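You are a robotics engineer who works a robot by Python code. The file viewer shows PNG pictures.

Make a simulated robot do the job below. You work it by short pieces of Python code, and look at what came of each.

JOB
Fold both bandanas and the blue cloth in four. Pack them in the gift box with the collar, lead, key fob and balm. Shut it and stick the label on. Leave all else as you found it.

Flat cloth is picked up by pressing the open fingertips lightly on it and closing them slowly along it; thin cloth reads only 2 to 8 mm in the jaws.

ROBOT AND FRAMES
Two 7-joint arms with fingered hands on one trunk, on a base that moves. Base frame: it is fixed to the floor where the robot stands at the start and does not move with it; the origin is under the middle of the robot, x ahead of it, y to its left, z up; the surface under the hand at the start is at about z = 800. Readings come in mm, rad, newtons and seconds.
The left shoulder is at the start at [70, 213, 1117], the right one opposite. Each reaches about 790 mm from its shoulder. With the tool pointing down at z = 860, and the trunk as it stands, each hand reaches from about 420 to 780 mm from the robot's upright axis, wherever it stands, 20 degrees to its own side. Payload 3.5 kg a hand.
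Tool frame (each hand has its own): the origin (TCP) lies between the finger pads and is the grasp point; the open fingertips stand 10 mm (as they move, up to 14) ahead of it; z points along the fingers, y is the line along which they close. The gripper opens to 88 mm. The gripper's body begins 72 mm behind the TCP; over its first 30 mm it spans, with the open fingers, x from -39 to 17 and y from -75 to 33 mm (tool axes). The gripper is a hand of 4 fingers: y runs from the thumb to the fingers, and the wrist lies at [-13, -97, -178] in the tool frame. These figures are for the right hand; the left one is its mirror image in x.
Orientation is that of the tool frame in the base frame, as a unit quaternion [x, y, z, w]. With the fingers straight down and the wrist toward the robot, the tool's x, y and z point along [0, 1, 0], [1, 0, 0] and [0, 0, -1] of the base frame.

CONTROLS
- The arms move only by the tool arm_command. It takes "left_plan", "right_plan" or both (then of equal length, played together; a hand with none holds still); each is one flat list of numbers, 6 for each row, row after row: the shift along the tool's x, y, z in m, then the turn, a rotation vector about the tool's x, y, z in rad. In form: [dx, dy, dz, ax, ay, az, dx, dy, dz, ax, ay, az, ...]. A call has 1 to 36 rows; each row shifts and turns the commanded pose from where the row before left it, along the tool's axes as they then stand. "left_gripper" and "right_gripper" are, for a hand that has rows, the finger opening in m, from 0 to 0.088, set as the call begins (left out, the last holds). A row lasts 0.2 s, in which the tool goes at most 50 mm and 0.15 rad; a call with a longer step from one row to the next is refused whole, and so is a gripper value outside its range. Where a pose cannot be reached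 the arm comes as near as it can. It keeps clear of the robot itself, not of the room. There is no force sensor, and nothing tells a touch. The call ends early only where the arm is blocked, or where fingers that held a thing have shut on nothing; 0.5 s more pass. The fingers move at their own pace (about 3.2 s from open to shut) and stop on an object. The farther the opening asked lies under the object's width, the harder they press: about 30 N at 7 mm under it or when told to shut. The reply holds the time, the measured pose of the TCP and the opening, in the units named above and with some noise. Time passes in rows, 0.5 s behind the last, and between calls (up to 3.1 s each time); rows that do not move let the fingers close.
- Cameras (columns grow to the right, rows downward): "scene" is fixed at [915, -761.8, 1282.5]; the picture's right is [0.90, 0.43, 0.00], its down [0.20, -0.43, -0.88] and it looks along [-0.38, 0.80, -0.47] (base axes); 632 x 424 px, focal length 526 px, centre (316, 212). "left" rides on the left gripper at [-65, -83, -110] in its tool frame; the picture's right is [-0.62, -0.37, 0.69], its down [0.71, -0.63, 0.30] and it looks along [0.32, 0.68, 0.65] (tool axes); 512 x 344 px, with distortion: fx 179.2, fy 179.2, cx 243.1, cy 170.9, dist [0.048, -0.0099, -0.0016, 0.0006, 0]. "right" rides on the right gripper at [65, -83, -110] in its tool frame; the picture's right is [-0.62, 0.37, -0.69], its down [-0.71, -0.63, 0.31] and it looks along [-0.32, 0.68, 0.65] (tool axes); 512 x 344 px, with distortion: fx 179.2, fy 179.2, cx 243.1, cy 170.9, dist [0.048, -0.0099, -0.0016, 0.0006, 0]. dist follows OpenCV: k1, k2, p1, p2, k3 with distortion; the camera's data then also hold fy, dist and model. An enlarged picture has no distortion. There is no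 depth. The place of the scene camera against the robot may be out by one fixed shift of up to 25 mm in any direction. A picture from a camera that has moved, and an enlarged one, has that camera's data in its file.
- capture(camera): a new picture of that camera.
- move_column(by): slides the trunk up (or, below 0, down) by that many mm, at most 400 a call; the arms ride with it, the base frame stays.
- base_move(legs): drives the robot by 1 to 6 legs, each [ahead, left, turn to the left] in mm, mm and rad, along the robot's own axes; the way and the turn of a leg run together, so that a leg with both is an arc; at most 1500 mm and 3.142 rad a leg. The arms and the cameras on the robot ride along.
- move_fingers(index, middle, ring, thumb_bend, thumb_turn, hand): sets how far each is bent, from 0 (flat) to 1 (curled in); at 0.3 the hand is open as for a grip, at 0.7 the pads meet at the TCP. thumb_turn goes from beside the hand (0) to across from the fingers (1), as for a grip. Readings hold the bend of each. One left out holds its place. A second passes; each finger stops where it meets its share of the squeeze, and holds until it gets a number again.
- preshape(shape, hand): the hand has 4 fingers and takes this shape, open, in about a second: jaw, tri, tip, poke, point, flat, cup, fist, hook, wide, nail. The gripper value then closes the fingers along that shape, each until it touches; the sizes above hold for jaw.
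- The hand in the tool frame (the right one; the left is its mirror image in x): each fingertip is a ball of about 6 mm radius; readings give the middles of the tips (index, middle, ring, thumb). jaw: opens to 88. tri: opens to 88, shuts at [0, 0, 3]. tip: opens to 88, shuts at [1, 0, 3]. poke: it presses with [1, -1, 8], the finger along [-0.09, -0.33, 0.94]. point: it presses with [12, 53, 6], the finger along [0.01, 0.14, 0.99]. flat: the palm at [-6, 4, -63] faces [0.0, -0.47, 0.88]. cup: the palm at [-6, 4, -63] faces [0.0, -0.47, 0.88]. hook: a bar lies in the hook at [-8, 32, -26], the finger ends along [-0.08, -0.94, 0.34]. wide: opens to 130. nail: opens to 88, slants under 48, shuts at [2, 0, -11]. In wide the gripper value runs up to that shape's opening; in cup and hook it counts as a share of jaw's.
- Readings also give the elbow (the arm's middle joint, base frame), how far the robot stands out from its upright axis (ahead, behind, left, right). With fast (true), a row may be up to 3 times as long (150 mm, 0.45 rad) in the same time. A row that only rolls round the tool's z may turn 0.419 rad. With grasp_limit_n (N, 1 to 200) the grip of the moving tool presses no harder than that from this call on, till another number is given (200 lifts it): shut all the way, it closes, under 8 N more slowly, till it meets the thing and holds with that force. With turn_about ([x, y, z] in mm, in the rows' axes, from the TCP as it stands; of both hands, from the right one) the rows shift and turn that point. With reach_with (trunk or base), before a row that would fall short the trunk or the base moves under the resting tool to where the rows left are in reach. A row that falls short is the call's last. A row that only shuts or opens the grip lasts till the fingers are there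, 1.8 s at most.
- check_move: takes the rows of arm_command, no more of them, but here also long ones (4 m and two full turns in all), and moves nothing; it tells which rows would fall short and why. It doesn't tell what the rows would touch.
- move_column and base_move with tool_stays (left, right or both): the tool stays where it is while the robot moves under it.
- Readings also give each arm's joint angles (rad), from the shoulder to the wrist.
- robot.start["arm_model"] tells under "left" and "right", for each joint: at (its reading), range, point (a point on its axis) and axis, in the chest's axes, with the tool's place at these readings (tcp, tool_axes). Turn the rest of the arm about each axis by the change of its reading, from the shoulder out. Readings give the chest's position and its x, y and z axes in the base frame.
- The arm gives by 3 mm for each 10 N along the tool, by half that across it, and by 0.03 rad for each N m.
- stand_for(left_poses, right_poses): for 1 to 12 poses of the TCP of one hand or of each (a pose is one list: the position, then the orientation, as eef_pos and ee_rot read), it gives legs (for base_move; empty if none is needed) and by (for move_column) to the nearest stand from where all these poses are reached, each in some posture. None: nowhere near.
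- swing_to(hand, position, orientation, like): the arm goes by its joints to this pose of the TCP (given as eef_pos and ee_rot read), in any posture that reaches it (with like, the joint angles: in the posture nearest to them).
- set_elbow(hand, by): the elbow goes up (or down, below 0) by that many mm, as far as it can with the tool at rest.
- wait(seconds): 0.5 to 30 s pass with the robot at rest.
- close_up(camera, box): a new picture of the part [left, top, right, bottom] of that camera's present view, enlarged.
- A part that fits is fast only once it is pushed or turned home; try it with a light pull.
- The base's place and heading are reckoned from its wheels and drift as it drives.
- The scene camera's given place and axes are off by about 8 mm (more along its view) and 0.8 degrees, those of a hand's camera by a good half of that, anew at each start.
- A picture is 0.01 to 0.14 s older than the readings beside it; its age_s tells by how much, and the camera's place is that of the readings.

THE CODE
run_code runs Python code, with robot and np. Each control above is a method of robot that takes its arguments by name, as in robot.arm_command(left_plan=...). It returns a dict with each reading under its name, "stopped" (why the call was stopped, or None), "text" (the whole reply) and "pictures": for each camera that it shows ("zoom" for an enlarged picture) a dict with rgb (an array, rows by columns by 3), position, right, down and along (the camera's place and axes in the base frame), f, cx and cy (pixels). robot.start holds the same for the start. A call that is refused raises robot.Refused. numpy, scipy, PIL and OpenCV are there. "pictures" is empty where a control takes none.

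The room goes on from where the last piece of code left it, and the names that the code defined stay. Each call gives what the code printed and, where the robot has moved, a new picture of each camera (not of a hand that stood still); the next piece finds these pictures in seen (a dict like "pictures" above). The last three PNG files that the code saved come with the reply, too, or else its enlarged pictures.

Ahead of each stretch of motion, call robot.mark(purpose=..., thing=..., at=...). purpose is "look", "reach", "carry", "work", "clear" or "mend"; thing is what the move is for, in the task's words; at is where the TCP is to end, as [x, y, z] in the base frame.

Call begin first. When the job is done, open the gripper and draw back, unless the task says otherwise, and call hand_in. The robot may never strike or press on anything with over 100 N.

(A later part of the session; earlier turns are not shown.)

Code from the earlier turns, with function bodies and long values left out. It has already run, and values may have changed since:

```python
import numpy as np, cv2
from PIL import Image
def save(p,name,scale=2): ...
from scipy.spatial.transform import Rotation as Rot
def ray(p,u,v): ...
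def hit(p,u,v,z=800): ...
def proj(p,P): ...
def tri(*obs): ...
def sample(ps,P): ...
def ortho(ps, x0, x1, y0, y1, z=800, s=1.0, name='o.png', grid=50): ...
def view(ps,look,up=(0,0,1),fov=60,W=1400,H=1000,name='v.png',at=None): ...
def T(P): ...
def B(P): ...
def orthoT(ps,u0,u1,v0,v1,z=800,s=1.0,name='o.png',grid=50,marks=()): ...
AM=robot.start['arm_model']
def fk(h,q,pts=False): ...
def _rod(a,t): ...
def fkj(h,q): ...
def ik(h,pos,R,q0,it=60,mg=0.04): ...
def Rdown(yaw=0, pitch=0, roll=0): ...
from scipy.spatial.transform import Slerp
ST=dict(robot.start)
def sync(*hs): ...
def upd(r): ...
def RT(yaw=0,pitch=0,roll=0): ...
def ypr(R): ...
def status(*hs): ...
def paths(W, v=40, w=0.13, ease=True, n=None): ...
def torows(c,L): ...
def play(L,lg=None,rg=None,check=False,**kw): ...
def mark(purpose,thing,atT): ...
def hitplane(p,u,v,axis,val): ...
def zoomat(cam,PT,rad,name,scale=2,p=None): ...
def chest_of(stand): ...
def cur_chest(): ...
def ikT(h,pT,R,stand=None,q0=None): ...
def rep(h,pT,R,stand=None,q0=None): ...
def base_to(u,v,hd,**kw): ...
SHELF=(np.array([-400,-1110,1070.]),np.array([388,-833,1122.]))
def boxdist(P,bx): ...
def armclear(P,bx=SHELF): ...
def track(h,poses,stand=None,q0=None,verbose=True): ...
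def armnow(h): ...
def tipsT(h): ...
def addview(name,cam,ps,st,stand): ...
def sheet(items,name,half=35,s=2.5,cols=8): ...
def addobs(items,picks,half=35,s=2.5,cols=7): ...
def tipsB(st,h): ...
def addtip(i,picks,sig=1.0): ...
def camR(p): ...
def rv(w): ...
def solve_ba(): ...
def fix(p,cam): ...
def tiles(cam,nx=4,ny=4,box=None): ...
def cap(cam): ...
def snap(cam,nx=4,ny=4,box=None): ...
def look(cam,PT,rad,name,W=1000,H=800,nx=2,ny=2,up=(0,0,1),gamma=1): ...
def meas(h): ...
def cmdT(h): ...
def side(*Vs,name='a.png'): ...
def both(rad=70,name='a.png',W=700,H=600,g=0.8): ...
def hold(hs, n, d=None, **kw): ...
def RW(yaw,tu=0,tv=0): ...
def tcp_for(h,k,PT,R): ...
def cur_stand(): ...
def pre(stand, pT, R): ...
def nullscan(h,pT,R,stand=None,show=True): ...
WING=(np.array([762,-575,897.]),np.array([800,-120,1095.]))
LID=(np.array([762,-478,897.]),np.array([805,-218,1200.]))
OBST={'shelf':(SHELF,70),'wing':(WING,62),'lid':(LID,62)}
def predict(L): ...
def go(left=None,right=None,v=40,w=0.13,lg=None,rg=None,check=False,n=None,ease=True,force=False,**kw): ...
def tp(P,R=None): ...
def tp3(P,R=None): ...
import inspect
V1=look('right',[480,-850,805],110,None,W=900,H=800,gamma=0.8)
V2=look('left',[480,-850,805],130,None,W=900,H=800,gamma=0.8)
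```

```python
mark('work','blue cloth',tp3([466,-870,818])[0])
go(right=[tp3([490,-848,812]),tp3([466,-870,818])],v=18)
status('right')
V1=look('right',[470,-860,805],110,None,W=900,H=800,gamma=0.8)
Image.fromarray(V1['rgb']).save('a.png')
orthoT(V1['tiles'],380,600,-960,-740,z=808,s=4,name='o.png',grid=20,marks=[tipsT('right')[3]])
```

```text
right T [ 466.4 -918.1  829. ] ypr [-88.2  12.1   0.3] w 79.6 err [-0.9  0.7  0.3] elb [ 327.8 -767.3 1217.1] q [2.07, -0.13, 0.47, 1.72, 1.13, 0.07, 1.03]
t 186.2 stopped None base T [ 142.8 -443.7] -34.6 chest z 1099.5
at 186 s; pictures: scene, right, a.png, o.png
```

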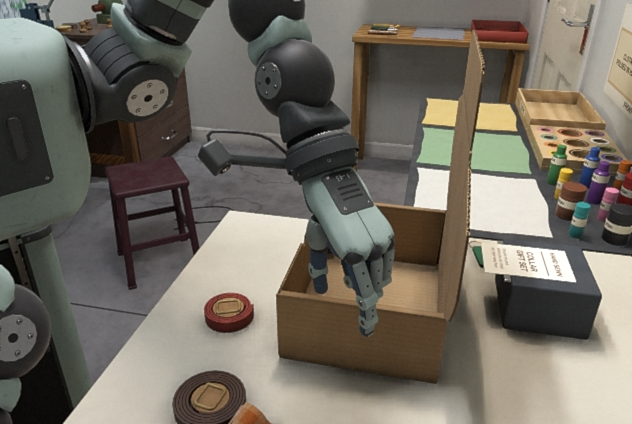

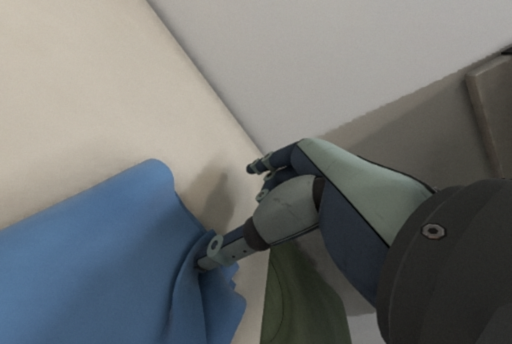

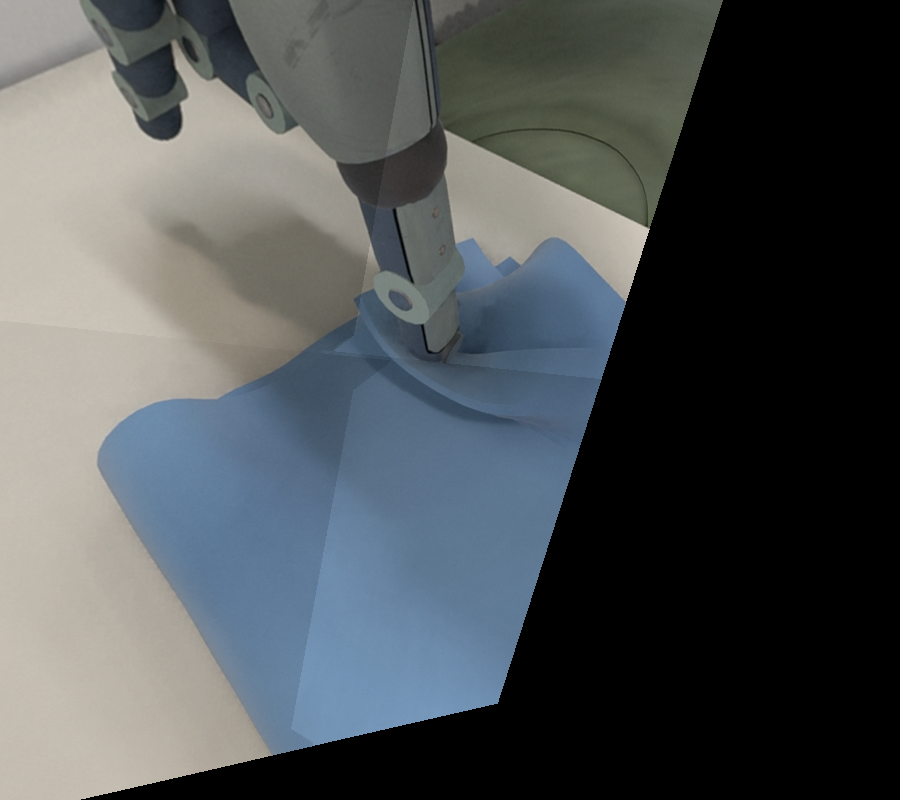

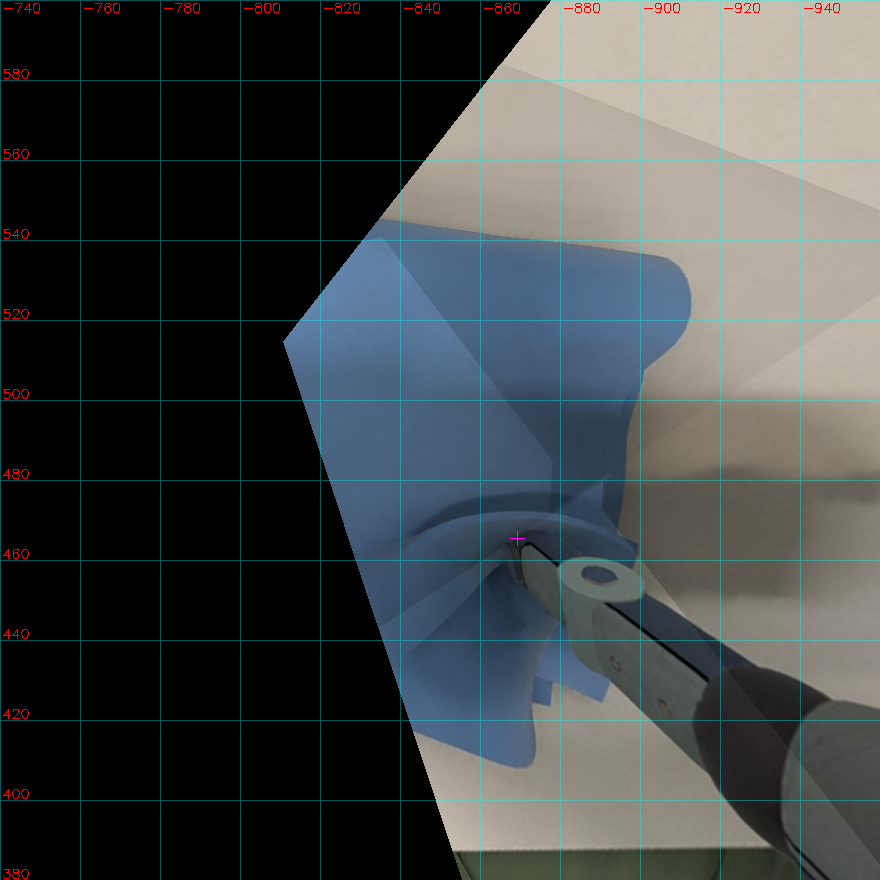

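```python
W=[tp3([448,-882,818]),tp3([432,-890,820]),tp3([440,-885,850],RT(-88,8))]
go(right=W,v=18,check=True)
```

```text
right {'shelf': 59, 'wing': 354, 'lid': 408} ik miss 0
5 rows: every row is in reach
at 189 s; pictures: scene
```

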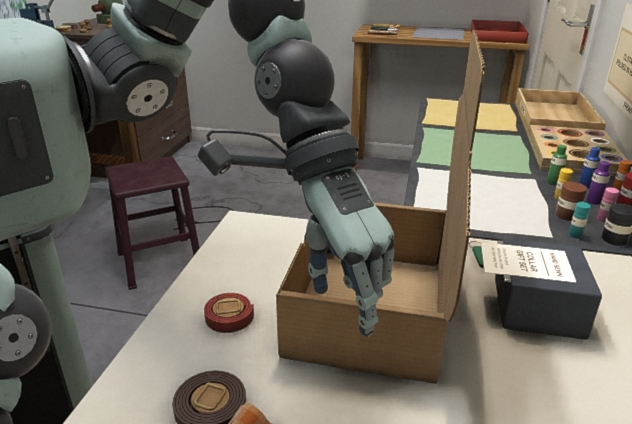

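```python
print(armclear(armnow('right')))
for yw,pt,rl in [(-88,12,0),(-88,20,0),(-88,12,10),(-88,12,-10),(-88,20,10),(-88,20,-10),(-98,18,0),(-98,18,10),(-98,18,-10)]:
    R=RT(yw,pt,rl)
    W=[tp3([448,-882,818],R),tp3([432,-890,820],R),tp3([440,-885,850],R)]
    L=paths({'right':W},18,0.13,True,None)
    print(yw,pt,rl,predict(L), 'idx z',(W[1][0]+T(R@np.array(ST['right_fingertips'][0]))).round())
```

```text
83.50068584947488
-88 12 0 {'right': ({'shelf': np.float64(62.39220123713282), 'wing': np.float64(354.3681259785339), 'lid': np.float64(408.5677555717833)}, np.float64(0.45863129356074733))} idx z [ 435. -985.  838.]
-88 20 0 {'right': ({'shelf': np.float64(86.30002975556722), 'wing': np.float64(348.34749571814984), 'lid': np.float64(400.4250662503687)}, np.float64(0.43052510119421256))} idx z [ 435. -981.  851.]
-88 12 10 {'right': ({'shelf': np.float64(52.82814539998026), 'wing': np.float64(360.5837166742705), 'lid': np.float64(414.101800565352)}, np.float64(0.34926453802924856))} idx z [ 435. -985.  838.]
-88 12 -10 {'right': ({'shelf': np.float64(73.18783465828045), 'wing': np.float64(337.9221237958357), 'lid': np.float64(394.538903469881)}, np.float64(0.2949314517738975))} idx z [ 434. -985.  838.]
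-88 20 10 {'right': ({'shelf': np.float64(77.85137400662619), 'wing': np.float64(354.1375200477373), 'lid': np.float64(406.3266867997546)}, np.float64(0.39156426280641027))} idx z [ 435. -981.  851.]
-88 20 -10 {'right': ({'shelf': np.float64(88.01538889860058), 'wing': np.float64(327.8959897817037), 'lid': np.float64(380.2171902763731)}, np.float64(0.40608274793890975))} idx z [ 434. -981.  851.]
-98 18 0 {'right': ({'shelf': np.float64(83.17162459894632), 'wing': np.float64(339.0618512840603), 'lid': np.float64(391.28495873333924)}, np.float64(0.4479930015938786))} idx z [ 419. -981.  847.]
-98 18 10 {'right': ({'shelf': np.float64(78.23882967564558), 'wing': np.float64(350.4060574368809), 'lid': np.float64(402.9259248272197)}, np.float64(0.41885312042860945))} idx z [ 419. -981.  847.]
-98 18 -10 {'right': ({'shelf': np.float64(85.80050375685383), 'wing': np.float64(313.7348899693302), 'lid': np.float64(369.2982269563593)}, np.float64(0.3572635322998446))} idx z [ 418. -981.  848.]
at 189 s; pictures: none, as the robot has not moved
```

```python
R=RT(-88,20)
W=[tp3([448,-882,818],RT(-88,17)),tp3([430,-892,820],R),tp3([436,-884,848],R),tp3([470,-850,880],RT(-88,16))]
mark('work','blue cloth',W[-1][0])
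go(right=W,v=[18,18,25,35])
status('right')
V1=look('right',[480,-850,805],110,None,W=900,H=800,gamma=0.8)
Image.fromarray(V1['rgb']).save('a.png')
orthoT(V1['tiles'],380,600,-960,-740,z=808,s=4,name='o.png',grid=20,marks=[tipsT('right')[3]]);
```

```text
right T [ 470.  -896.8  894.4] ypr [-87.9  16.2   0.3] w 79.6 err [-1.3  1.2  0.3] elb [ 316.4 -737.1 1259.1] q [2.24, -0.19, 0.55, 1.81, 1.22, -0.03, 1.05]
t 190.9 stopped None base T [ 142.8 -443.7] -34.6 chest z 1099.5
at 191 s; pictures: scene, right, a.png, o.png
```

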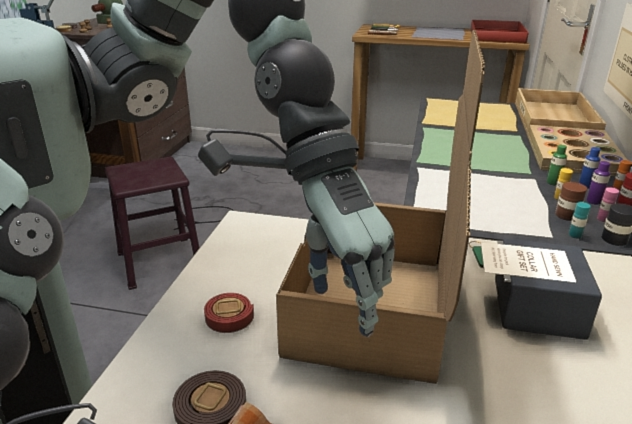

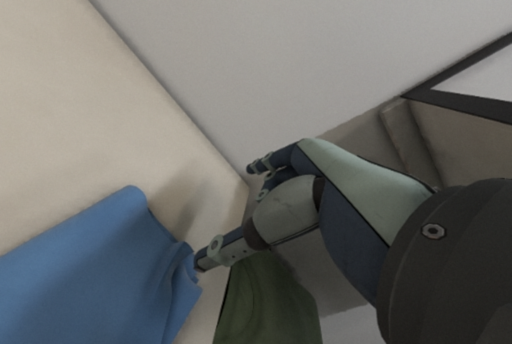

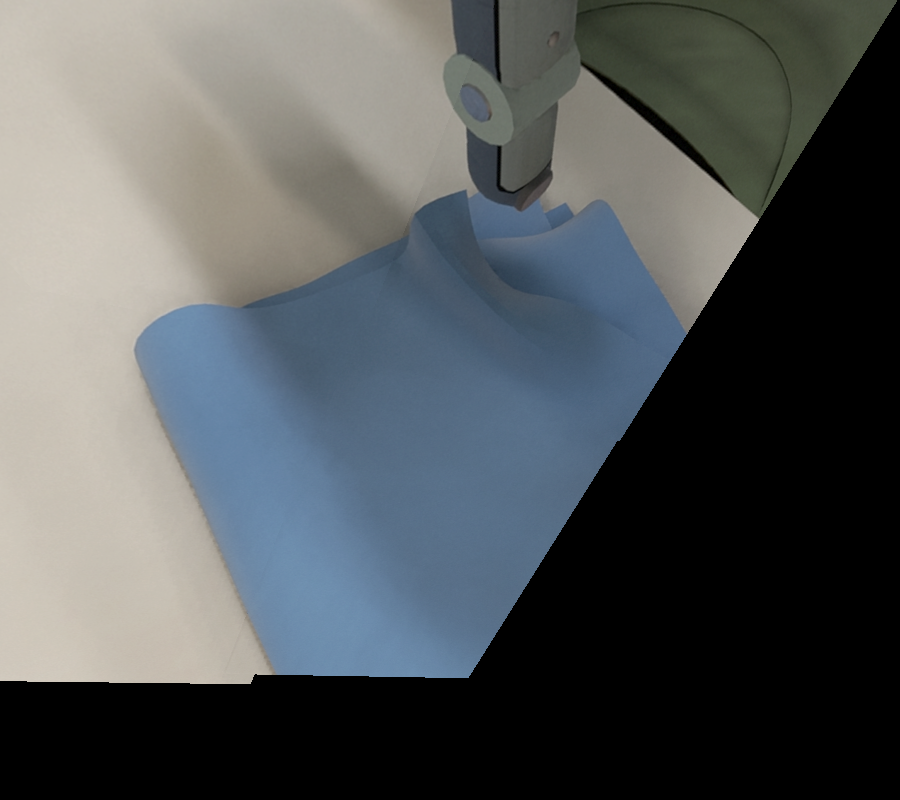

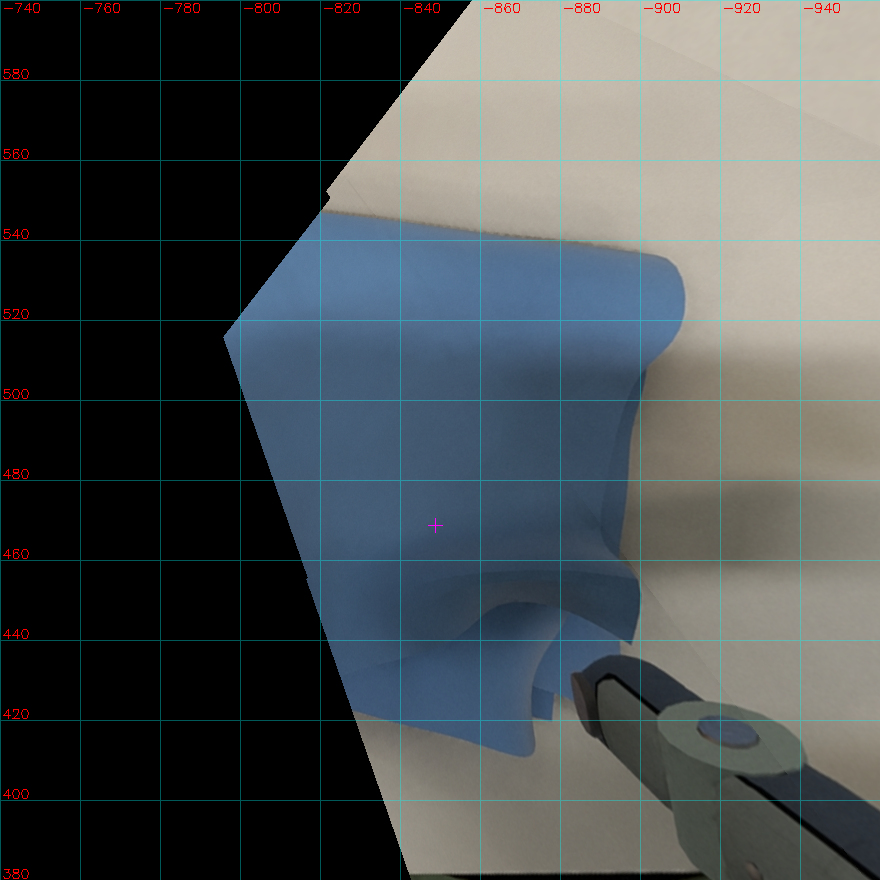

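```python
print({k:v for k,v in ST.items() if k not in('text',)})
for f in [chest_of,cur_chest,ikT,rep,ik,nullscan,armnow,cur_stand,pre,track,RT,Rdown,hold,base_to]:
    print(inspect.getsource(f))
P=armnow('right');print(P.round());print(np.linalg.norm(np.diff(P,axis=0),axis=1))
print([j['range'] for j in AM['right']['joints']] if 'joints' in AM['right'] else AM['right'])
```

```text
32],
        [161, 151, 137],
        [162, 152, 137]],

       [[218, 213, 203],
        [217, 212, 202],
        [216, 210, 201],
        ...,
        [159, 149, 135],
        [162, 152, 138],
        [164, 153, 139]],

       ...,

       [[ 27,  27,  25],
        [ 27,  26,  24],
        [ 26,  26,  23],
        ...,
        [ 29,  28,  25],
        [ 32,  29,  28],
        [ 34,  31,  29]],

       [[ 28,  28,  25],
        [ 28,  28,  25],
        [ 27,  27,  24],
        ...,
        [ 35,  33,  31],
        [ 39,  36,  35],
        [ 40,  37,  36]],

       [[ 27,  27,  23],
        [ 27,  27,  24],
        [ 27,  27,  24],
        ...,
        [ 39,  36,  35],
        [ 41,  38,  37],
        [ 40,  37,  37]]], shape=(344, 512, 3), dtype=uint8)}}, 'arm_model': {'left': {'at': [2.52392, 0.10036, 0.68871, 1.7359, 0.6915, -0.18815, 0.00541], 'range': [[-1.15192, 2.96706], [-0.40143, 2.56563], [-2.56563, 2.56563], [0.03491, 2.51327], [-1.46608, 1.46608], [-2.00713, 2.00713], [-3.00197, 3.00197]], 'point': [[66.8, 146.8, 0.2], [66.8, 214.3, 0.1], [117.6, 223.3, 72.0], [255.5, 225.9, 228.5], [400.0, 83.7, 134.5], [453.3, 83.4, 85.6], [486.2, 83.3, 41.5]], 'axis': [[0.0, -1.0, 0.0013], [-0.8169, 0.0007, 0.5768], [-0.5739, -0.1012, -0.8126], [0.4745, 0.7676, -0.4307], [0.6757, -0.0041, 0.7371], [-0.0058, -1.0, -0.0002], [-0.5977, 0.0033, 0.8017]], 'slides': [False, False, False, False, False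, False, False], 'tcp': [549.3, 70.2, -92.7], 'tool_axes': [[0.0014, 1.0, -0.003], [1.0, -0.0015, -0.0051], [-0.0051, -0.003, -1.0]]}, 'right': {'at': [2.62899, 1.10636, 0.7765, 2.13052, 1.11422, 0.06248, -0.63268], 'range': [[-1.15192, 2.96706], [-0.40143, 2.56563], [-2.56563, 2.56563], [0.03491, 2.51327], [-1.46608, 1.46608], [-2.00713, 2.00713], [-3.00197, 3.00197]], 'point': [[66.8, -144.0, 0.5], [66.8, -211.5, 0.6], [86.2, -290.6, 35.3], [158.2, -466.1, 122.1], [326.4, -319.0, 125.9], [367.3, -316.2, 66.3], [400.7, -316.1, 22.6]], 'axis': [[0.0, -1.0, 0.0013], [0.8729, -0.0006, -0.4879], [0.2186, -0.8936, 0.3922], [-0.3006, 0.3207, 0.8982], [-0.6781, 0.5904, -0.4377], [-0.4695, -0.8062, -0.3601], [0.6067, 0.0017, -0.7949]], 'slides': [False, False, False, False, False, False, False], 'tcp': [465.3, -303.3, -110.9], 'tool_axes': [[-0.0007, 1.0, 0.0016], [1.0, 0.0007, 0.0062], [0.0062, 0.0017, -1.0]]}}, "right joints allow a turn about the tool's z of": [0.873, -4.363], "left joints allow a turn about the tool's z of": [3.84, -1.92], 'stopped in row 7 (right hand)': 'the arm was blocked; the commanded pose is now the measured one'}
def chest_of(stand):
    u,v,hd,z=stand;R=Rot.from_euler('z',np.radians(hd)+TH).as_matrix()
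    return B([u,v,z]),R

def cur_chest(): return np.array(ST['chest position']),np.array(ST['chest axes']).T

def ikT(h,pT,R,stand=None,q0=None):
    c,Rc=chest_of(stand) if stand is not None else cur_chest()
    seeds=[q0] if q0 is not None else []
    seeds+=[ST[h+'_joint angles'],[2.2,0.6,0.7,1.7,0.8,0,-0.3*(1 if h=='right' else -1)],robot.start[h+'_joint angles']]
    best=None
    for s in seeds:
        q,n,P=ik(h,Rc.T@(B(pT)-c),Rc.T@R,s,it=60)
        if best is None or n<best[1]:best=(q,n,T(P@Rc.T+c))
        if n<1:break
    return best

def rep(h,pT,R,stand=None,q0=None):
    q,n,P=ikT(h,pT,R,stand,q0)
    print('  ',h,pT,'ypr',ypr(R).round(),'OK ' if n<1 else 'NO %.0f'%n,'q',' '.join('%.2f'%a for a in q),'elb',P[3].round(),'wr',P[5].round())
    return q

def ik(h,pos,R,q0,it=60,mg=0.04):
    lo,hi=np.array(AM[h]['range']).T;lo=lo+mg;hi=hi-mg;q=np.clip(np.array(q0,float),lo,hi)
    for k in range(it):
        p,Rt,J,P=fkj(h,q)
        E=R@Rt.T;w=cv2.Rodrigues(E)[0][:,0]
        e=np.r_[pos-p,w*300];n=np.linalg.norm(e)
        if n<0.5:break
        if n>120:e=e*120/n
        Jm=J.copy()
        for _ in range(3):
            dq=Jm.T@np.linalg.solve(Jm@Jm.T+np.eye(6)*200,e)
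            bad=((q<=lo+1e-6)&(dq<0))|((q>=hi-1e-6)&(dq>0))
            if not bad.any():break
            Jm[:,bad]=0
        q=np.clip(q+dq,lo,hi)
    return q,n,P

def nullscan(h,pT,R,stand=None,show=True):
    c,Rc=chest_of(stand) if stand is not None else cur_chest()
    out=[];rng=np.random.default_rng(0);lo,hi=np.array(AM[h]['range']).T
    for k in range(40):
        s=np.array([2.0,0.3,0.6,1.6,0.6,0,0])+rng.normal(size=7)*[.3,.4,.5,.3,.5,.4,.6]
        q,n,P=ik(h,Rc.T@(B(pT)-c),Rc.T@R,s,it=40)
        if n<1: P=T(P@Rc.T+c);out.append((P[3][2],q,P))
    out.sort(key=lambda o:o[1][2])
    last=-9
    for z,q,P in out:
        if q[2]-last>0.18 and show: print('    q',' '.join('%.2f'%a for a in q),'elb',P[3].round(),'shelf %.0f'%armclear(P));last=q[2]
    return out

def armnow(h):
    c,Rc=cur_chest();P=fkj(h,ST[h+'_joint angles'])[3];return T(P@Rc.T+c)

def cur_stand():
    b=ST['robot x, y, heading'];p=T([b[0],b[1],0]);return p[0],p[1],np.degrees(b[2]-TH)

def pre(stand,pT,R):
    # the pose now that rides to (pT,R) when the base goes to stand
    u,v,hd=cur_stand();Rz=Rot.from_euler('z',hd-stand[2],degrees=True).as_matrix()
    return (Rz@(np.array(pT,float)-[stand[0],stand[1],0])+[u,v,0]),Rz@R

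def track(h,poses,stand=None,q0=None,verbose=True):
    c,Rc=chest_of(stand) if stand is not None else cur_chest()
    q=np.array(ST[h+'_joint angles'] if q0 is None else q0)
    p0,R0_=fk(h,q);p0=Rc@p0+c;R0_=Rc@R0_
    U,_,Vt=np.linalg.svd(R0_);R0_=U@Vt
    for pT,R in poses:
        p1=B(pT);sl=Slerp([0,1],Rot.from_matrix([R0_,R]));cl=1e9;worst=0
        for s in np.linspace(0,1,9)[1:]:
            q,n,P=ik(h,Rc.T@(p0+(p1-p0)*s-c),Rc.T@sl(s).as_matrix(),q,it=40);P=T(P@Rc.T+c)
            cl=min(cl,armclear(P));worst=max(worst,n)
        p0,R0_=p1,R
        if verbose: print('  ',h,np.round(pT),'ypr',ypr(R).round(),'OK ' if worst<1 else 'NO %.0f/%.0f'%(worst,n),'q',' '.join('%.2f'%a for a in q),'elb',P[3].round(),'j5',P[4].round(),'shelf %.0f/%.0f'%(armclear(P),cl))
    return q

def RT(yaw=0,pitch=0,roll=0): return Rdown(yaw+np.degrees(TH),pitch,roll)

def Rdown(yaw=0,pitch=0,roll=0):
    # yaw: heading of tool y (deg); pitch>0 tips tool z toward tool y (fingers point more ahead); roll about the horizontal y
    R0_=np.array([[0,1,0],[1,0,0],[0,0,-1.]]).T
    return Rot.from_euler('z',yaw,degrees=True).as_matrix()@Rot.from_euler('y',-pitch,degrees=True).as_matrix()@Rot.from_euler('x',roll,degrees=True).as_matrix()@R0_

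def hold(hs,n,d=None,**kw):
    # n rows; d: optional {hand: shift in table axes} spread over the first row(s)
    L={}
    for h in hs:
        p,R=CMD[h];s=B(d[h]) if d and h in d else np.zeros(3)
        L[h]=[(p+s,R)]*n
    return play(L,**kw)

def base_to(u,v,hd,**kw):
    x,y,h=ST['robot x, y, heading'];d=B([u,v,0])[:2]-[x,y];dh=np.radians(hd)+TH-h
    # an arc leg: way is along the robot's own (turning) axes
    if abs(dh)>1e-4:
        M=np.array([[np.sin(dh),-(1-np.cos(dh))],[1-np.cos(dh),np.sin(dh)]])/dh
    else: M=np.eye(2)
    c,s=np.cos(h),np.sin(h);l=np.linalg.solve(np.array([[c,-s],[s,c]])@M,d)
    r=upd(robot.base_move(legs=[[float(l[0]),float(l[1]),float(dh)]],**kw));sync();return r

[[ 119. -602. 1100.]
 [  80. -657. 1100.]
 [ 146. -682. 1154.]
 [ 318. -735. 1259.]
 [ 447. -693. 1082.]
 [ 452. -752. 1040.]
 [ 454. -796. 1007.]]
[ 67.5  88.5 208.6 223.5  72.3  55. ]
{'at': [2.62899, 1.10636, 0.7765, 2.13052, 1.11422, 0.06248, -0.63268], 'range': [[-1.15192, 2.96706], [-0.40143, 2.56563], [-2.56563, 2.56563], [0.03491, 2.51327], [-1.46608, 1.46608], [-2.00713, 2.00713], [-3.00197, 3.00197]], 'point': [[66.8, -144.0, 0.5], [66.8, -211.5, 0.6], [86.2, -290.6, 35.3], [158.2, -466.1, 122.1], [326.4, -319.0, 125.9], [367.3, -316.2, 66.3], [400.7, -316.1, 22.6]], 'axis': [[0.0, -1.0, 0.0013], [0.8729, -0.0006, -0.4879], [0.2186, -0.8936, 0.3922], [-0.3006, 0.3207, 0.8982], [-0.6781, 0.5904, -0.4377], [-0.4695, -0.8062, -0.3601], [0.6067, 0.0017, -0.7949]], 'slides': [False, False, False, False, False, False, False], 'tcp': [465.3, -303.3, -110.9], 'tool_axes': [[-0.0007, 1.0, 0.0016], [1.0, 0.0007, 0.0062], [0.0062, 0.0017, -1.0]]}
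at 191 s; pictures: none, as the robot has not moved
```

```python
for k,v_ in ST.items():
    if k not in('text','start','arm_model','pictures') and len(str(v_))<300: print(k,v_)
def trk(h,poses,stand=None,q0=None):
    c,Rc=chest_of(stand) if stand is not None else cur_chest()
    q=np.array(ST[h+'_joint angles'] if q0 is None else q0)
    p0,R0_=fk(h,q);p0=Rc@p0+c;R0_=Rc@R0_
    U,_,Vt=np.linalg.svd(R0_);R0_=U@Vt
    cam=np.array([65 if h=='right' else -65,-83,-110.])
    for pT,R in poses:
        p1=B(pT);sl=Slerp([0,1],Rot.from_matrix([R0_,R]));cl={k:1e9 for k in OBST};worst=0
        for s in np.linspace(0,1,9)[1:]:
            q,n,P=ik(h,Rc.T@(p0+(p1-p0)*s-c),Rc.T@sl(s).as_matrix(),q,it=40);P=T(P@Rc.T+c)
            for k,(bx,_) in OBST.items(): cl[k]=min(cl[k],armclear(P,bx))
            worst=max(worst,n)
        p0,R0_=p1,R
        cp=T(p1+R@cam)
        print('  ',h[0],np.round(pT),ypr(R).round(),'OK' if worst<1 else 'NO %.0f/%.0f'%(worst,n),'q',' '.join('%.2f'%a for a in q),'elb',P[3].round(),'j5',P[4].round(),{k:round(x) for k,x in cl.items()},'cam',cp.round())
    return q
for st_ in [(170,-460,-25,1080),(180,-460,-30,1060)]:
    print(st_)
    trk('left',[([760,-650,850],RT(-20)),([760,-650,806],RT(-20)),([850,-690,1090],RT(-20,30)),([705,-690,945],RT(-20,15)),([800,-690,812],RT(-20,10))],st_)
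    trk('right',[([650,-850,900],RT(-60)),([760,-830,850],RT(-20)),([760,-830,806],RT(-20)),([850,-960,1090],RT(-30,30)),([705,-960,945],RT(-30,15)),([800,-960,812],RT(-30,10)),([775,-945,840],RT(-90,0,-15)),([775,-945,806],RT(-90,0,-15)),([775,-830,930],RT(-90,0,-15)),([775,-740,815],RT(-90,0,-15))],st_)
```

```text
stopped None
t 190.9
left_eef_pos [779.9, -424.6, 977.1]
left_ee_rot [0.875, 0.483, -0.001, 0.002]
left_gripper_width 55.2
left_shape tip
left_bend [0.44, 0.93, 0.95, 0.44, 1.0]
left_fingertips [[-0.1, 34.2, 3.8], [6.7, -3.3, -39.2], [20.5, -6.1, -47.2], [-0.4, -34.5, 2.3]]
left_joint angles [2.691, 0.398, 0.379, 2.066, 0.408, -0.031, -0.323]
left_elbow [555.0, -185.1, 1336.0]
right_eef_pos [661.7, -767.0, 894.6]
right_ee_rot [0.981, 0.13, 0.021, 0.139]
right_gripper_width 79.6
right_shape tip
right_bend [0.32, 0.93, 0.95, 0.33, 0.97]
right_fingertips [[-0.2, 46.3, 2.8], [-6.9, -2.9, -40.5], [-21.0, -5.9, -46.1], [0.4, -50.0, 0.3]]
right_joint angles [2.243, -0.19, 0.548, 1.808, 1.218, -0.033, 1.054]
right_elbow [474.1, -647.0, 1259.1]
trunk travel left (down, up) [-662.0, 178.0]
robot x, y, heading [239.0, -400.2, -0.377]
stands out [570.0, 260.0, 390.0, 270.0]
chest position [242.1, -401.0, 1099.5]
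chest axes [[0.9289, -0.3703, -0.0032], [0.3703, 0.9289, -0.0008], [0.0032, -0.0004, 1.0]]
right joints allow a turn about the tool's z of [0.873, -4.363]
left joints allow a turn about the tool's z of [3.84, -1.92]
stopped in row 7 (right hand) the arm was blocked; the commanded pose is now the measured one
(170, -460, -25, 1080)
   l [ 760 -650  850] [-20.  -0.   0.] OK q 2.14 -0.05 0.51 1.45 0.56 -0.03 0.06 elb [ 546. -431. 1217.] j5 [ 631. -589. 1084.] {'shelf': 344, 'wing': 67, 'lid': 95} cam [ 660. -683.  960.]
   l [ 760 -650  806] [-20.  -0.   0.] OK q 2.03 -0.07 0.48 1.41 0.54 0.04 0.07 elb [ 555. -440. 1188.] j5 [ 634. -591. 1043.] {'shelf': 344, 'wing': 71, 'lid': 150} cam [ 660. -683.  916.]
   l [ 850 -690 1090] [-20.  30.   0.] OK q 2.40 -0.09 0.49 1.23 0.57 0.05 -0.03 elb [ 500. -423. 1278.] j5 [ 631. -597. 1227.] {'shelf': 340, 'wing': 65, 'lid': 151} cam [ 709. -708. 1144.]
   l [ 705 -690  945] [-20.  15.   0.] OK q 2.40 -0.17 0.66 1.70 0.75 0.15 0.32 elb [ 482. -444. 1278.] j5 [ 530. -616. 1144.] {'shelf': 260, 'wing': 97, 'lid': 163} cam [ 581. -714. 1030.]
   l [ 800 -690  812] [-20.  10.   0.] OK q 1.94 -0.17 0.43 1.21 0.52 0.12 0.08 elb [ 548. -468. 1160.] j5 [ 641. -620. 1026.] {'shelf': 266, 'wing': 83, 'lid': 174} cam [ 683. -717.  906.]
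   r [ 650 -850  900] [-60.  -0.   0.] OK q 2.25 -0.03 0.52 1.48 0.88 -0.19 0.42 elb [ 373. -763. 1246.] j5 [ 560. -730. 1127.] {'shelf': 118, 'wing': 256, 'lid': 308} cam [ 665. -746. 1010.]
   r [ 760 -830  850] [-20.  -0.   0.] OK q 1.95 -0.06 0.39 1.00 0.36 -0.28 -0.22 elb [ 410. -772. 1166.] j5 [ 612. -785. 1072.] {'shelf': 77, 'wing': 252, 'lid': 324} cam [ 704. -741.  960.]
   r [ 760 -830  806] [-20.  -0.   0.] OK q 1.85 -0.07 0.38 0.95 0.33 -0.22 -0.22 elb [ 417. -773. 1136.] j5 [ 614. -787. 1031.] {'shelf': 68, 'wing': 253, 'lid': 342} cam [ 704. -741.  916.]
   r [ 850 -960 1090] [-30.  30.   0.] NO 10/10 q 1.92 -0.12 -0.24 0.33 -0.00 -0.44 0.29 elb [ 415. -787. 1119.] j5 [ 619. -856. 1180.] {'shelf': 54, 'wing': 261, 'lid': 349} cam [ 773. -840. 1144.]
   r [ 705 -960  945] [-30.  15.   0.] OK q 2.26 -0.13 -0.24 1.39 -0.14 0.02 0.22 elb [ 375. -755. 1247.] j5 [ 529. -873. 1137.] {'shelf': 83, 'wing': 331, 'lid': 407} cam [ 643. -849. 1030.]
   r [ 800 -960  812] [-30.  10.   0.] NO 8/8 q 1.43 -0.05 -0.18 0.09 0.00 -0.52 0.23 elb [ 413. -791. 1041.] j5 [ 615. -876.  995.] {'shelf': 54, 'wing': 335, 'lid': 424} cam [ 745. -853.  906.]
   r [ 775 -945  840] [-90.  -0. -15.] NO 480/480 q 1.29 -0.24 -0.50 0.26 0.01 -1.82 1.31 elb [ 375. -746.  911.] j5 [ 570. -787.  810.] {'shelf': 66, 'wing': 281, 'lid': 369} cam [ 866. -862.  929.]
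   r [ 775 -945  806] [-90.  -0. -15.] NO 374/273 q 1.60 -0.27 -0.64 0.51 -0.32 -1.36 1.64 elb [ 435. -719. 1097.] j5 [ 582. -842.  982.] {'shelf': 76, 'wing': 232, 'lid': 328} cam [ 866. -862.  895.]
   r [ 775 -830  930] [-90.  -0. -15.] NO 426/245 q 2.00 -0.36 -0.51 0.61 -1.43 -1.58 2.60 elb [ 400. -681. 1226.] j5 [ 617. -699. 1177.] {'shelf': 85, 'wing': 162, 'lid': 247} cam [ 866. -747. 1019.]
   r [ 775 -740  815] [-90.  -0. -15.] NO 315/159 q 1.46 -0.36 0.05 0.07 -0.07 -1.97 1.60 elb [ 435. -714. 1064.] j5 [ 658. -734. 1062.] {'shelf': 104, 'wing': 130, 'lid': 212} cam [ 866. -657.  904.]
(180, -460, -30, 1060)
   l [ 760 -650  850] [-20.  -0.   0.] OK q 2.24 0.05 0.48 1.61 0.58 0.00 0.11 elb [ 559. -431. 1224.] j5 [ 632. -590. 1086.] {'shelf': 344, 'wing': 68, 'lid': 100} cam [ 660. -683.  960.]
   l [ 760 -650  806] [-20.  -0.   0.] OK q 2.14 0.03 0.46 1.58 0.56 0.08 0.12 elb [ 571. -443. 1197.] j5 [ 637. -593. 1045.] {'shelf': 345, 'wing': 71, 'lid': 150} cam [ 660. -683.  916.]
   l [ 850 -690 1090] [-20.  30.   0.] OK q 2.50 -0.01 0.45 1.37 0.60 0.06 -0.01 elb [ 508. -418. 1282.] j5 [ 631. -597. 1228.] {'shelf': 340, 'wing': 65, 'lid': 151} cam [ 709. -708. 1144.]
   l [ 705 -690  945] [-20.  15.   0.] OK q 2.50 -0.10 0.64 1.81 0.78 0.13 0.37 elb [ 489. -444. 1280.] j5 [ 529. -616. 1143.] {'shelf': 259, 'wing': 97, 'lid': 163} cam [ 581. -714. 1030.]
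   l [ 800 -690  812] [-20.  10.   0.] OK q 2.05 -0.07 0.41 1.40 0.55 0.17 0.14 elb [ 565. -472. 1173.] j5 [ 644. -622. 1028.] {'shelf': 266, 'wing': 83, 'lid': 172} cam [ 683. -717.  906.]
   r [ 650 -850  900] [-60.  -0.   0.] OK q 2.27 -0.11 0.57 1.42 0.89 -0.25 0.38 elb [ 362. -755. 1230.] j5 [ 557. -728. 1124.] {'shelf': 116, 'wing': 256, 'lid': 323} cam [ 665. -746. 1010.]
   r [ 760 -830  850] [-20.  -0.   0.] OK q 1.96 -0.15 0.43 0.92 0.37 -0.35 -0.24 elb [ 402. -766. 1146.] j5 [ 610. -783. 1068.] {'shelf': 73, 'wing': 252, 'lid': 324} cam [ 704. -741.  960.]
   r [ 760 -830  806] [-20.  -0.   0.] OK q 1.86 -0.16 0.41 0.88 0.35 -0.29 -0.24 elb [ 409. -767. 1118.] j5 [ 612. -784. 1027.] {'shelf': 69, 'wing': 253, 'lid': 340} cam [ 704. -741.  916.]
   r [ 850 -960 1090] [-30.  30.   0.] NO 36/36 q 1.65 -0.13 -0.24 0.07 0.01 -0.77 0.26 elb [ 402. -772. 1137.] j5 [ 608. -851. 1176.] {'shelf': 58, 'wing': 260, 'lid': 348} cam [ 773. -840. 1144.]
   r [ 705 -960  945] [-30.  15.   0.] NO 6/0 q 2.28 -0.17 -0.16 1.32 -0.13 -0.06 0.21 elb [ 362. -756. 1230.] j5 [ 526. -872. 1133.] {'shelf': 52, 'wing': 330, 'lid': 410} cam [ 643. -849. 1030.]
   r [ 800 -960  812] [-30.  10.   0.] NO 15/15 q 1.64 -0.17 -0.16 0.46 -0.00 -0.37 0.23 elb [ 398. -791.  998.] j5 [ 605. -874.  984.] {'shelf': 53, 'wing': 337, 'lid': 426} cam [ 745. -853.  906.]
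   r [ 775 -945  840] [-90.  -0. -15.] NO 317/317 q 1.64 -0.32 -0.72 0.46 0.01 -1.53 1.25 elb [ 420. -743. 1085.] j5 [ 575. -881. 1002.] {'shelf': 81, 'wing': 288, 'lid': 375} cam [ 866. -862.  929.]
   r [ 775 -945  806] [-90.  -0. -15.] NO 432/322 q 1.66 -0.35 -0.71 0.63 0.06 -1.33 1.26 elb [ 419. -743. 1092.] j5 [ 557. -891.  997.] {'shelf': 74, 'wing': 253, 'lid': 342} cam [ 866. -862.  895.]
   r [ 775 -830  930] [-90.  -0. -15.] NO 489/264 q 2.35 -0.36 -0.19 1.19 -0.39 -1.13 1.71 elb [ 407. -700. 1168.] j5 [ 630. -691. 1156.] {'shelf': 53, 'wing': 166, 'lid': 250} cam [ 866. -747. 1019.]
   r [ 775 -740  815] [-90.  -0. -15.] NO 308/141 q 1.76 -0.36 0.92 0.65 1.43 -0.14 0.32 elb [ 426. -701. 1094.] j5 [ 640. -649. 1056.] {'shelf': 116, 'wing': 143, 'lid': 210} cam [ 866. -657.  904.]
at 191 s; pictures: none, as the robot has not moved
```

```python
q=trk('right',[([600,-725,870],RT(-90)),([600,-725,806],RT(-90)),([625,-780,818],RT(-90)),([635,-1000,815],RT(-90)),([635,-1000,806],RT(-90)),([635,-980,880],RT(-80))])
TLs=snap('left',4,3)
orthoT(TLs,480,1000,-1000,-480,z=803,s=2,name='o.png',grid=50);
```

```text
r [ 600 -725  870] [-90.  -0.   0.] NO 31/31 q 1.96 -0.36 0.93 1.14 1.43 -0.20 0.76 elb [ 361. -698. 1186.] j5 [ 545. -602. 1103.] {'shelf': 117, 'wing': 216, 'lid': 250} cam [ 665. -642.  980.]
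   r [ 600 -725  806] [-90.  -0.   0.] NO 32/32 q 1.77 -0.36 0.94 1.04 1.43 -0.04 0.75 elb [ 371. -705. 1135.] j5 [ 553. -610. 1047.] {'shelf': 129, 'wing': 212, 'lid': 247} cam [ 665. -642.  916.]
   r [ 625 -780  818] [-90.  -0.   0.] NO 31/26 q 1.70 -0.36 0.93 0.76 1.43 -0.01 0.50 elb [ 372. -706. 1118.] j5 [ 580. -653. 1056.] {'shelf': 127, 'wing': 198, 'lid': 246} cam [ 690. -697.  928.]
   r [  635 -1000   815] [-90.  -0.   0.] NO 47/24 q 1.56 -0.30 -0.64 0.41 -0.01 -0.95 1.34 elb [ 337. -788. 1029.] j5 [ 543. -870. 1002.] {'shelf': 54, 'wing': 201, 'lid': 263} cam [ 700. -917.  925.]
   r [  635 -1000   806] [-90.  -0.   0.] NO 23/21 q 1.56 -0.32 -0.64 0.46 -0.01 -0.92 1.35 elb [ 336. -787. 1026.] j5 [ 543. -868.  997.] {'shelf': 54, 'wing': 360, 'lid': 447} cam [ 700. -917.  916.]
   r [ 635 -980  880] [-80.  -0.   0.] NO 16/0 q 1.59 -0.17 -0.91 0.07 -0.70 -1.02 1.81 elb [ 339. -802. 1086.] j5 [ 545. -886. 1097.] {'shelf': 12, 'wing': 349, 'lid': 438} cam [ 685. -887.  990.]
at 194 s; pictures: o.png
```

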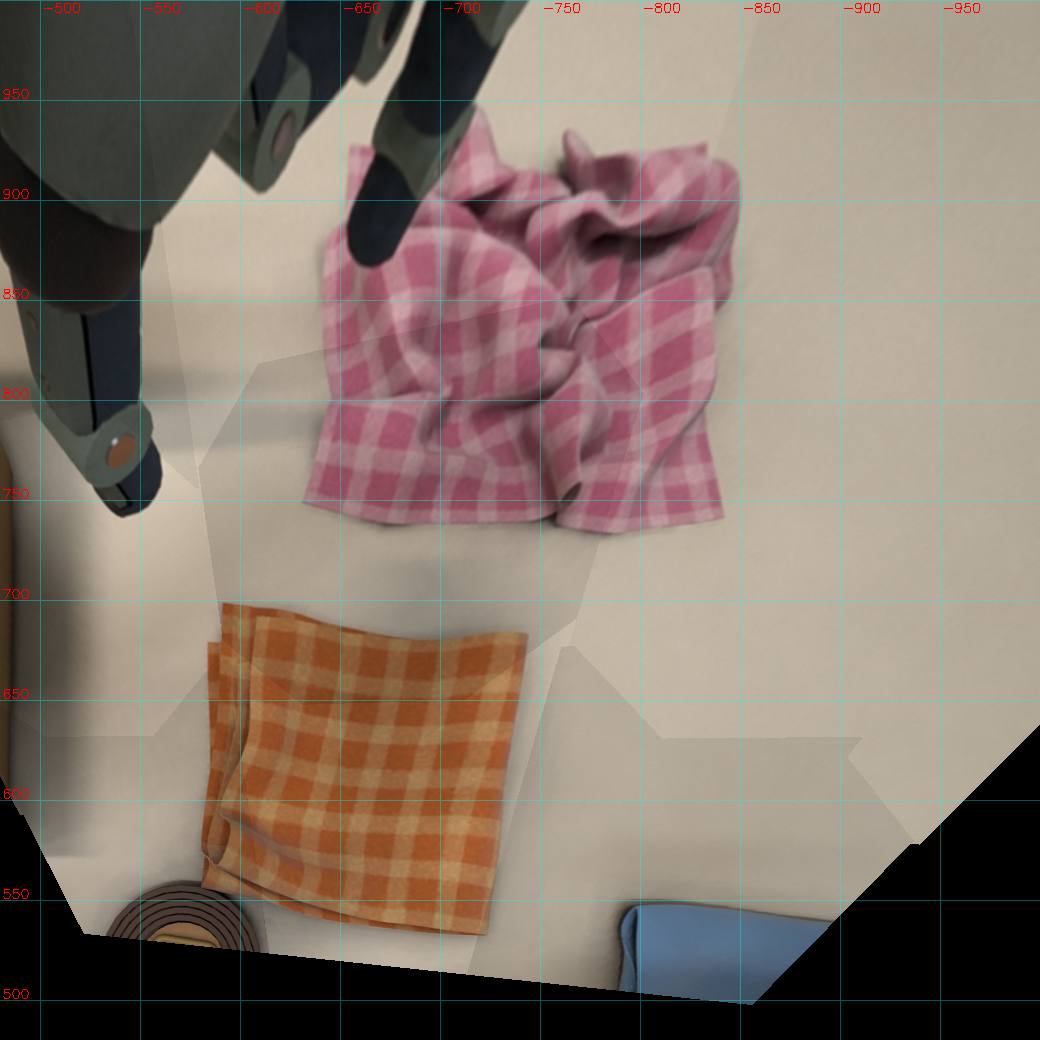

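```python
for st_ in [(175,-415,-15,1100),(175,-430,-18,1100),(175,-400,-15,1120)]:
    print(st_)
    trk('left',[([750,-650,870],RT(-15)),([772,-642,806],RT(-15)),([740,-655,950],RT(-10,15)),([700,-660,1060],RT(-10,25)),([835,-665,905],RT(-8,28)),([760,-665,815],RT(-10,10))],st_)
    trk('right',[([600,-850,900],RT(-60,10)),([750,-830,860],RT(-15)),([766,-828,806],RT(-15)),([740,-870,950],RT(-20,15)),([700,-922,1060],RT(-30,25)),([835,-927,905],RT(-28,35)),([760,-927,815],RT(-28,15))],st_)
```

```text
(175, -415, -15, 1100)
   l [ 750 -650  870] [-15.  -0.   0.] OK q 1.91 -0.36 0.76 0.92 0.84 -0.15 -0.11 elb [ 515. -411. 1171.] j5 [ 609. -600. 1098.] {'shelf': 321, 'wing': 76, 'lid': 88} cam [ 653. -691.  980.]
   l [ 772 -642  806] [-15.  -0.   0.] OK q 1.68 -0.36 0.76 0.71 0.81 -0.07 -0.26 elb [ 524. -414. 1110.] j5 [ 635. -594. 1038.] {'shelf': 324, 'wing': 62, 'lid': 144} cam [ 675. -683.  916.]
   l [ 740 -655  950] [-10.  15.   0.] OK q 2.07 -0.33 0.96 1.14 1.07 0.17 0.03 elb [ 502. -403. 1215.] j5 [ 556. -610. 1150.] {'shelf': 281, 'wing': 69, 'lid': 148} cam [ 622. -700. 1035.]
   l [ 700 -660 1060] [-10.  25.  -0.] OK q 2.33 -0.33 1.11 1.30 1.23 0.19 0.15 elb [ 462. -395. 1277.] j5 [ 486. -612. 1226.] {'shelf': 263, 'wing': 132, 'lid': 192} cam [ 569. -703. 1125.]
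   l [ 835 -665  905] [-8. 28.  0.] OK q 1.67 -0.36 1.03 0.63 0.86 0.54 -0.41 elb [ 520. -418. 1113.] j5 [ 630. -608. 1074.] {'shelf': 262, 'wing': 75, 'lid': 164} cam [ 702. -712.  963.]
   l [ 760 -665  815] [-10.  10.  -0.] OK q 1.58 -0.35 1.12 0.71 0.98 0.42 -0.38 elb [ 521. -416. 1091.] j5 [ 611. -615. 1039.] {'shelf': 313, 'wing': 78, 'lid': 165} cam [ 649. -712.  909.]
   r [ 600 -850  900] [-60.  10.   0.] OK q 2.37 0.24 0.31 1.98 0.92 0.25 0.64 elb [ 382. -752. 1290.] j5 [ 514. -706. 1117.] {'shelf': 145, 'wing': 201, 'lid': 239} cam [ 606. -730.  994.]
   r [ 750 -830  860] [-15.  -0.   0.] OK q 2.06 0.29 0.28 1.28 0.24 -0.14 -0.36 elb [ 420. -779. 1212.] j5 [ 605. -800. 1089.] {'shelf': 105, 'wing': 262, 'lid': 338} cam [ 687. -746.  970.]
   r [ 766 -828  806] [-15.  -0.   0.] OK q 1.89 0.25 0.30 1.12 0.20 -0.13 -0.36 elb [ 440. -773. 1164.] j5 [ 622. -799. 1036.] {'shelf': 86, 'wing': 256, 'lid': 349} cam [ 703. -744.  916.]
   r [ 740 -870  950] [-20.  15.   0.] OK q 2.32 0.42 0.24 1.53 0.23 0.13 -0.36 elb [ 367. -802. 1266.] j5 [ 555. -820. 1148.] {'shelf': 88, 'wing': 261, 'lid': 354} cam [ 660. -772. 1035.]
   r [ 700 -922 1060] [-30.  25.   0.] OK q 2.63 0.48 0.16 1.68 0.37 0.22 -0.30 elb [ 299. -804. 1317.] j5 [ 502. -828. 1226.] {'shelf': 116, 'wing': 303, 'lid': 394} cam [ 627. -805. 1125.]
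   r [ 835 -927  905] [-28.  35.   0.] OK q 1.87 0.31 0.27 1.03 0.13 0.42 -0.28 elb [ 433. -788. 1159.] j5 [ 618. -835. 1043.] {'shelf': 70, 'wing': 293, 'lid': 385} cam [ 750. -808.  947.]
   r [ 760 -927  815] [-28.  15.   0.] OK q 1.88 0.39 0.24 1.17 0.16 0.21 -0.28 elb [ 420. -808. 1157.] j5 [ 587. -854. 1017.] {'shelf': 51, 'wing': 297, 'lid': 388} cam [ 695. -819.  900.]
(175, -430, -18, 1100)
   l [ 750 -650  870] [-15.  -0.   0.] OK q 2.05 -0.32 0.56 1.17 0.65 -0.18 0.13 elb [ 515. -427. 1207.] j5 [ 609. -597. 1097.] {'shelf': 323, 'wing': 76, 'lid': 89} cam [ 653. -691.  980.]
   l [ 772 -642  806] [-15.  -0.   0.] OK q 1.86 -0.32 0.47 1.03 0.59 -0.13 0.09 elb [ 530. -432. 1154.] j5 [ 633. -591. 1036.] {'shelf': 326, 'wing': 62, 'lid': 144} cam [ 675. -683.  916.]
   l [ 740 -655  950] [-10.  15.   0.] OK q 2.26 -0.36 0.67 1.37 0.83 0.02 0.32 elb [ 478. -430. 1256.] j5 [ 549. -609. 1142.] {'shelf': 277, 'wing': 69, 'lid': 148} cam [ 622. -700. 1035.]
   l [ 700 -660 1060] [-10.  25.  -0.] OK q 2.55 -0.36 0.83 1.52 0.98 0.01 0.39 elb [ 423. -416. 1313.] j5 [ 479. -609. 1215.] {'shelf': 259, 'wing': 132, 'lid': 192} cam [ 569. -703. 1125.]
   l [ 835 -665  905] [-8. 28.  0.] OK q 1.86 -0.36 0.62 0.92 0.85 0.32 0.07 elb [ 520. -443. 1156.] j5 [ 617. -623. 1066.] {'shelf': 258, 'wing': 75, 'lid': 164} cam [ 702. -712.  963.]
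   l [ 760 -665  815] [-10.  10.  -0.] OK q 1.79 -0.34 0.70 1.02 0.86 0.18 0.08 elb [ 525. -441. 1139.] j5 [ 595. -624. 1031.] {'shelf': 296, 'wing': 78, 'lid': 165} cam [ 649. -712.  909.]
   r [ 600 -850  900] [-60.  10.   0.] OK q 2.35 0.15 0.38 1.95 0.93 0.21 0.67 elb [ 379. -754. 1288.] j5 [ 512. -704. 1115.] {'shelf': 143, 'wing': 222, 'lid': 258} cam [ 606. -730.  994.]
   r [ 750 -830  860] [-15.  -0.   0.] OK q 2.04 0.20 0.32 1.24 0.25 -0.16 -0.33 elb [ 416. -783. 1208.] j5 [ 604. -800. 1089.] {'shelf': 98, 'wing': 262, 'lid': 339} cam [ 687. -746.  970.]
   r [ 766 -828  806] [-15.  -0.   0.] OK q 1.86 0.16 0.33 1.07 0.22 -0.15 -0.33 elb [ 436. -776. 1159.] j5 [ 621. -798. 1035.] {'shelf': 79, 'wing': 256, 'lid': 349} cam [ 703. -744.  916.]
   r [ 740 -870  950] [-20.  15.   0.] OK q 2.29 0.33 0.29 1.51 0.25 0.12 -0.32 elb [ 366. -805. 1266.] j5 [ 555. -819. 1147.] {'shelf': 81, 'wing': 261, 'lid': 354} cam [ 660. -772. 1035.]
   r [ 700 -922 1060] [-30.  25.   0.] OK q 2.58 0.40 0.23 1.67 0.39 0.22 -0.25 elb [ 300. -808. 1319.] j5 [ 503. -827. 1227.] {'shelf': 116, 'wing': 303, 'lid': 394} cam [ 627. -805. 1125.]
   r [ 835 -927  905] [-28.  35.   0.] OK q 1.85 0.21 0.30 0.99 0.17 0.41 -0.24 elb [ 429. -791. 1155.] j5 [ 618. -833. 1042.] {'shelf': 64, 'wing': 293, 'lid': 384} cam [ 750. -808.  947.]
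   r [ 760 -927  815] [-28.  15.   0.] OK q 1.86 0.29 0.27 1.14 0.19 0.20 -0.25 elb [ 416. -813. 1155.] j5 [ 587. -853. 1016.] {'shelf': 44, 'wing': 297, 'lid': 387} cam [ 695. -819.  900.]
(175, -400, -15, 1120)
   l [ 750 -650  870] [-15.  -0.   0.] OK q 1.68 -0.36 1.14 0.63 1.04 0.13 -0.51 elb [ 519. -404. 1137.] j5 [ 625. -598. 1110.] {'shelf': 334, 'wing': 75, 'lid': 88} cam [ 653. -691.  980.]
   l [ 772 -642  806] [-15.  -0.   0.] OK q 1.38 -0.36 1.65 0.31 0.86 0.54 -1.13 elb [ 514. -405. 1074.] j5 [ 666. -565. 1043.] {'shelf': 338, 'wing': 62, 'lid': 130} cam [ 675. -683.  916.]
   l [ 740 -655  950] [-10.  15.   0.] OK q 1.60 -0.24 1.72 0.91 1.29 0.90 -0.54 elb [ 540. -376. 1134.] j5 [ 604. -589. 1163.] {'shelf': 305, 'wing': 69, 'lid': 136} cam [ 622. -700. 1035.]
   l [ 700 -660 1060] [-10.  25.  -0.] OK q 2.07 -0.32 1.39 1.14 1.43 0.51 -0.04 elb [ 497. -388. 1245.] j5 [ 503. -611. 1241.] {'shelf': 269, 'wing': 132, 'lid': 189} cam [ 569. -703. 1125.]
   l [ 835 -665  905] [-8. 28.  0.] OK q 1.52 -0.36 1.31 0.50 0.69 0.74 -0.79 elb [ 518. -405. 1099.] j5 [ 640. -590. 1070.] {'shelf': 273, 'wing': 74, 'lid': 163} cam [ 702. -712.  963.]
   l [ 760 -665  815] [-10.  10.  -0.] OK q 1.40 -0.36 1.45 0.54 0.86 0.69 -0.78 elb [ 514. -405. 1072.] j5 [ 625. -595. 1035.] {'shelf': 335, 'wing': 78, 'lid': 165} cam [ 649. -712.  909.]
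   r [ 600 -850  900] [-60.  10.   0.] OK q 2.32 0.25 0.27 1.95 0.87 0.30 0.62 elb [ 389. -745. 1297.] j5 [ 517. -707. 1118.] {'shelf': 151, 'wing': 196, 'lid': 234} cam [ 606. -730.  994.]
   r [ 750 -830  860] [-15.  -0.   0.] OK q 2.01 0.30 0.24 1.23 0.18 -0.14 -0.36 elb [ 424. -768. 1217.] j5 [ 605. -800. 1089.] {'shelf': 116, 'wing': 262, 'lid': 338} cam [ 687. -746.  970.]
   r [ 766 -828  806] [-15.  -0.   0.] OK q 1.82 0.25 0.26 1.04 0.14 -0.14 -0.35 elb [ 443. -760. 1165.] j5 [ 621. -798. 1035.] {'shelf': 99, 'wing': 256, 'lid': 349} cam [ 703. -744.  916.]
   r [ 740 -870  950] [-20.  15.   0.] OK q 2.27 0.42 0.19 1.50 0.17 0.14 -0.37 elb [ 373. -791. 1274.] j5 [ 555. -820. 1148.] {'shelf': 100, 'wing': 261, 'lid': 354} cam [ 660. -772. 1035.]
   r [ 700 -922 1060] [-30.  25.   0.] OK q 2.59 0.49 0.11 1.67 0.30 0.24 -0.32 elb [ 306. -794. 1329.] j5 [ 503. -829. 1228.] {'shelf': 123, 'wing': 303, 'lid': 393} cam [ 627. -805. 1125.]
   r [ 835 -927  905] [-28.  35.   0.] OK q 1.80 0.31 0.25 0.94 0.08 0.40 -0.27 elb [ 435. -776. 1158.] j5 [ 617. -834. 1042.] {'shelf': 82, 'wing': 293, 'lid': 384} cam [ 750. -808.  947.]
   r [ 760 -927  815] [-28.  15.   0.] OK q 1.80 0.39 0.22 1.07 0.10 0.18 -0.28 elb [ 423. -795. 1156.] j5 [ 586. -853. 1016.] {'shelf': 62, 'wing': 297, 'lid': 388} cam [ 695. -819.  900.]
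at 194 s; pictures: none, as the robot has not moved
```

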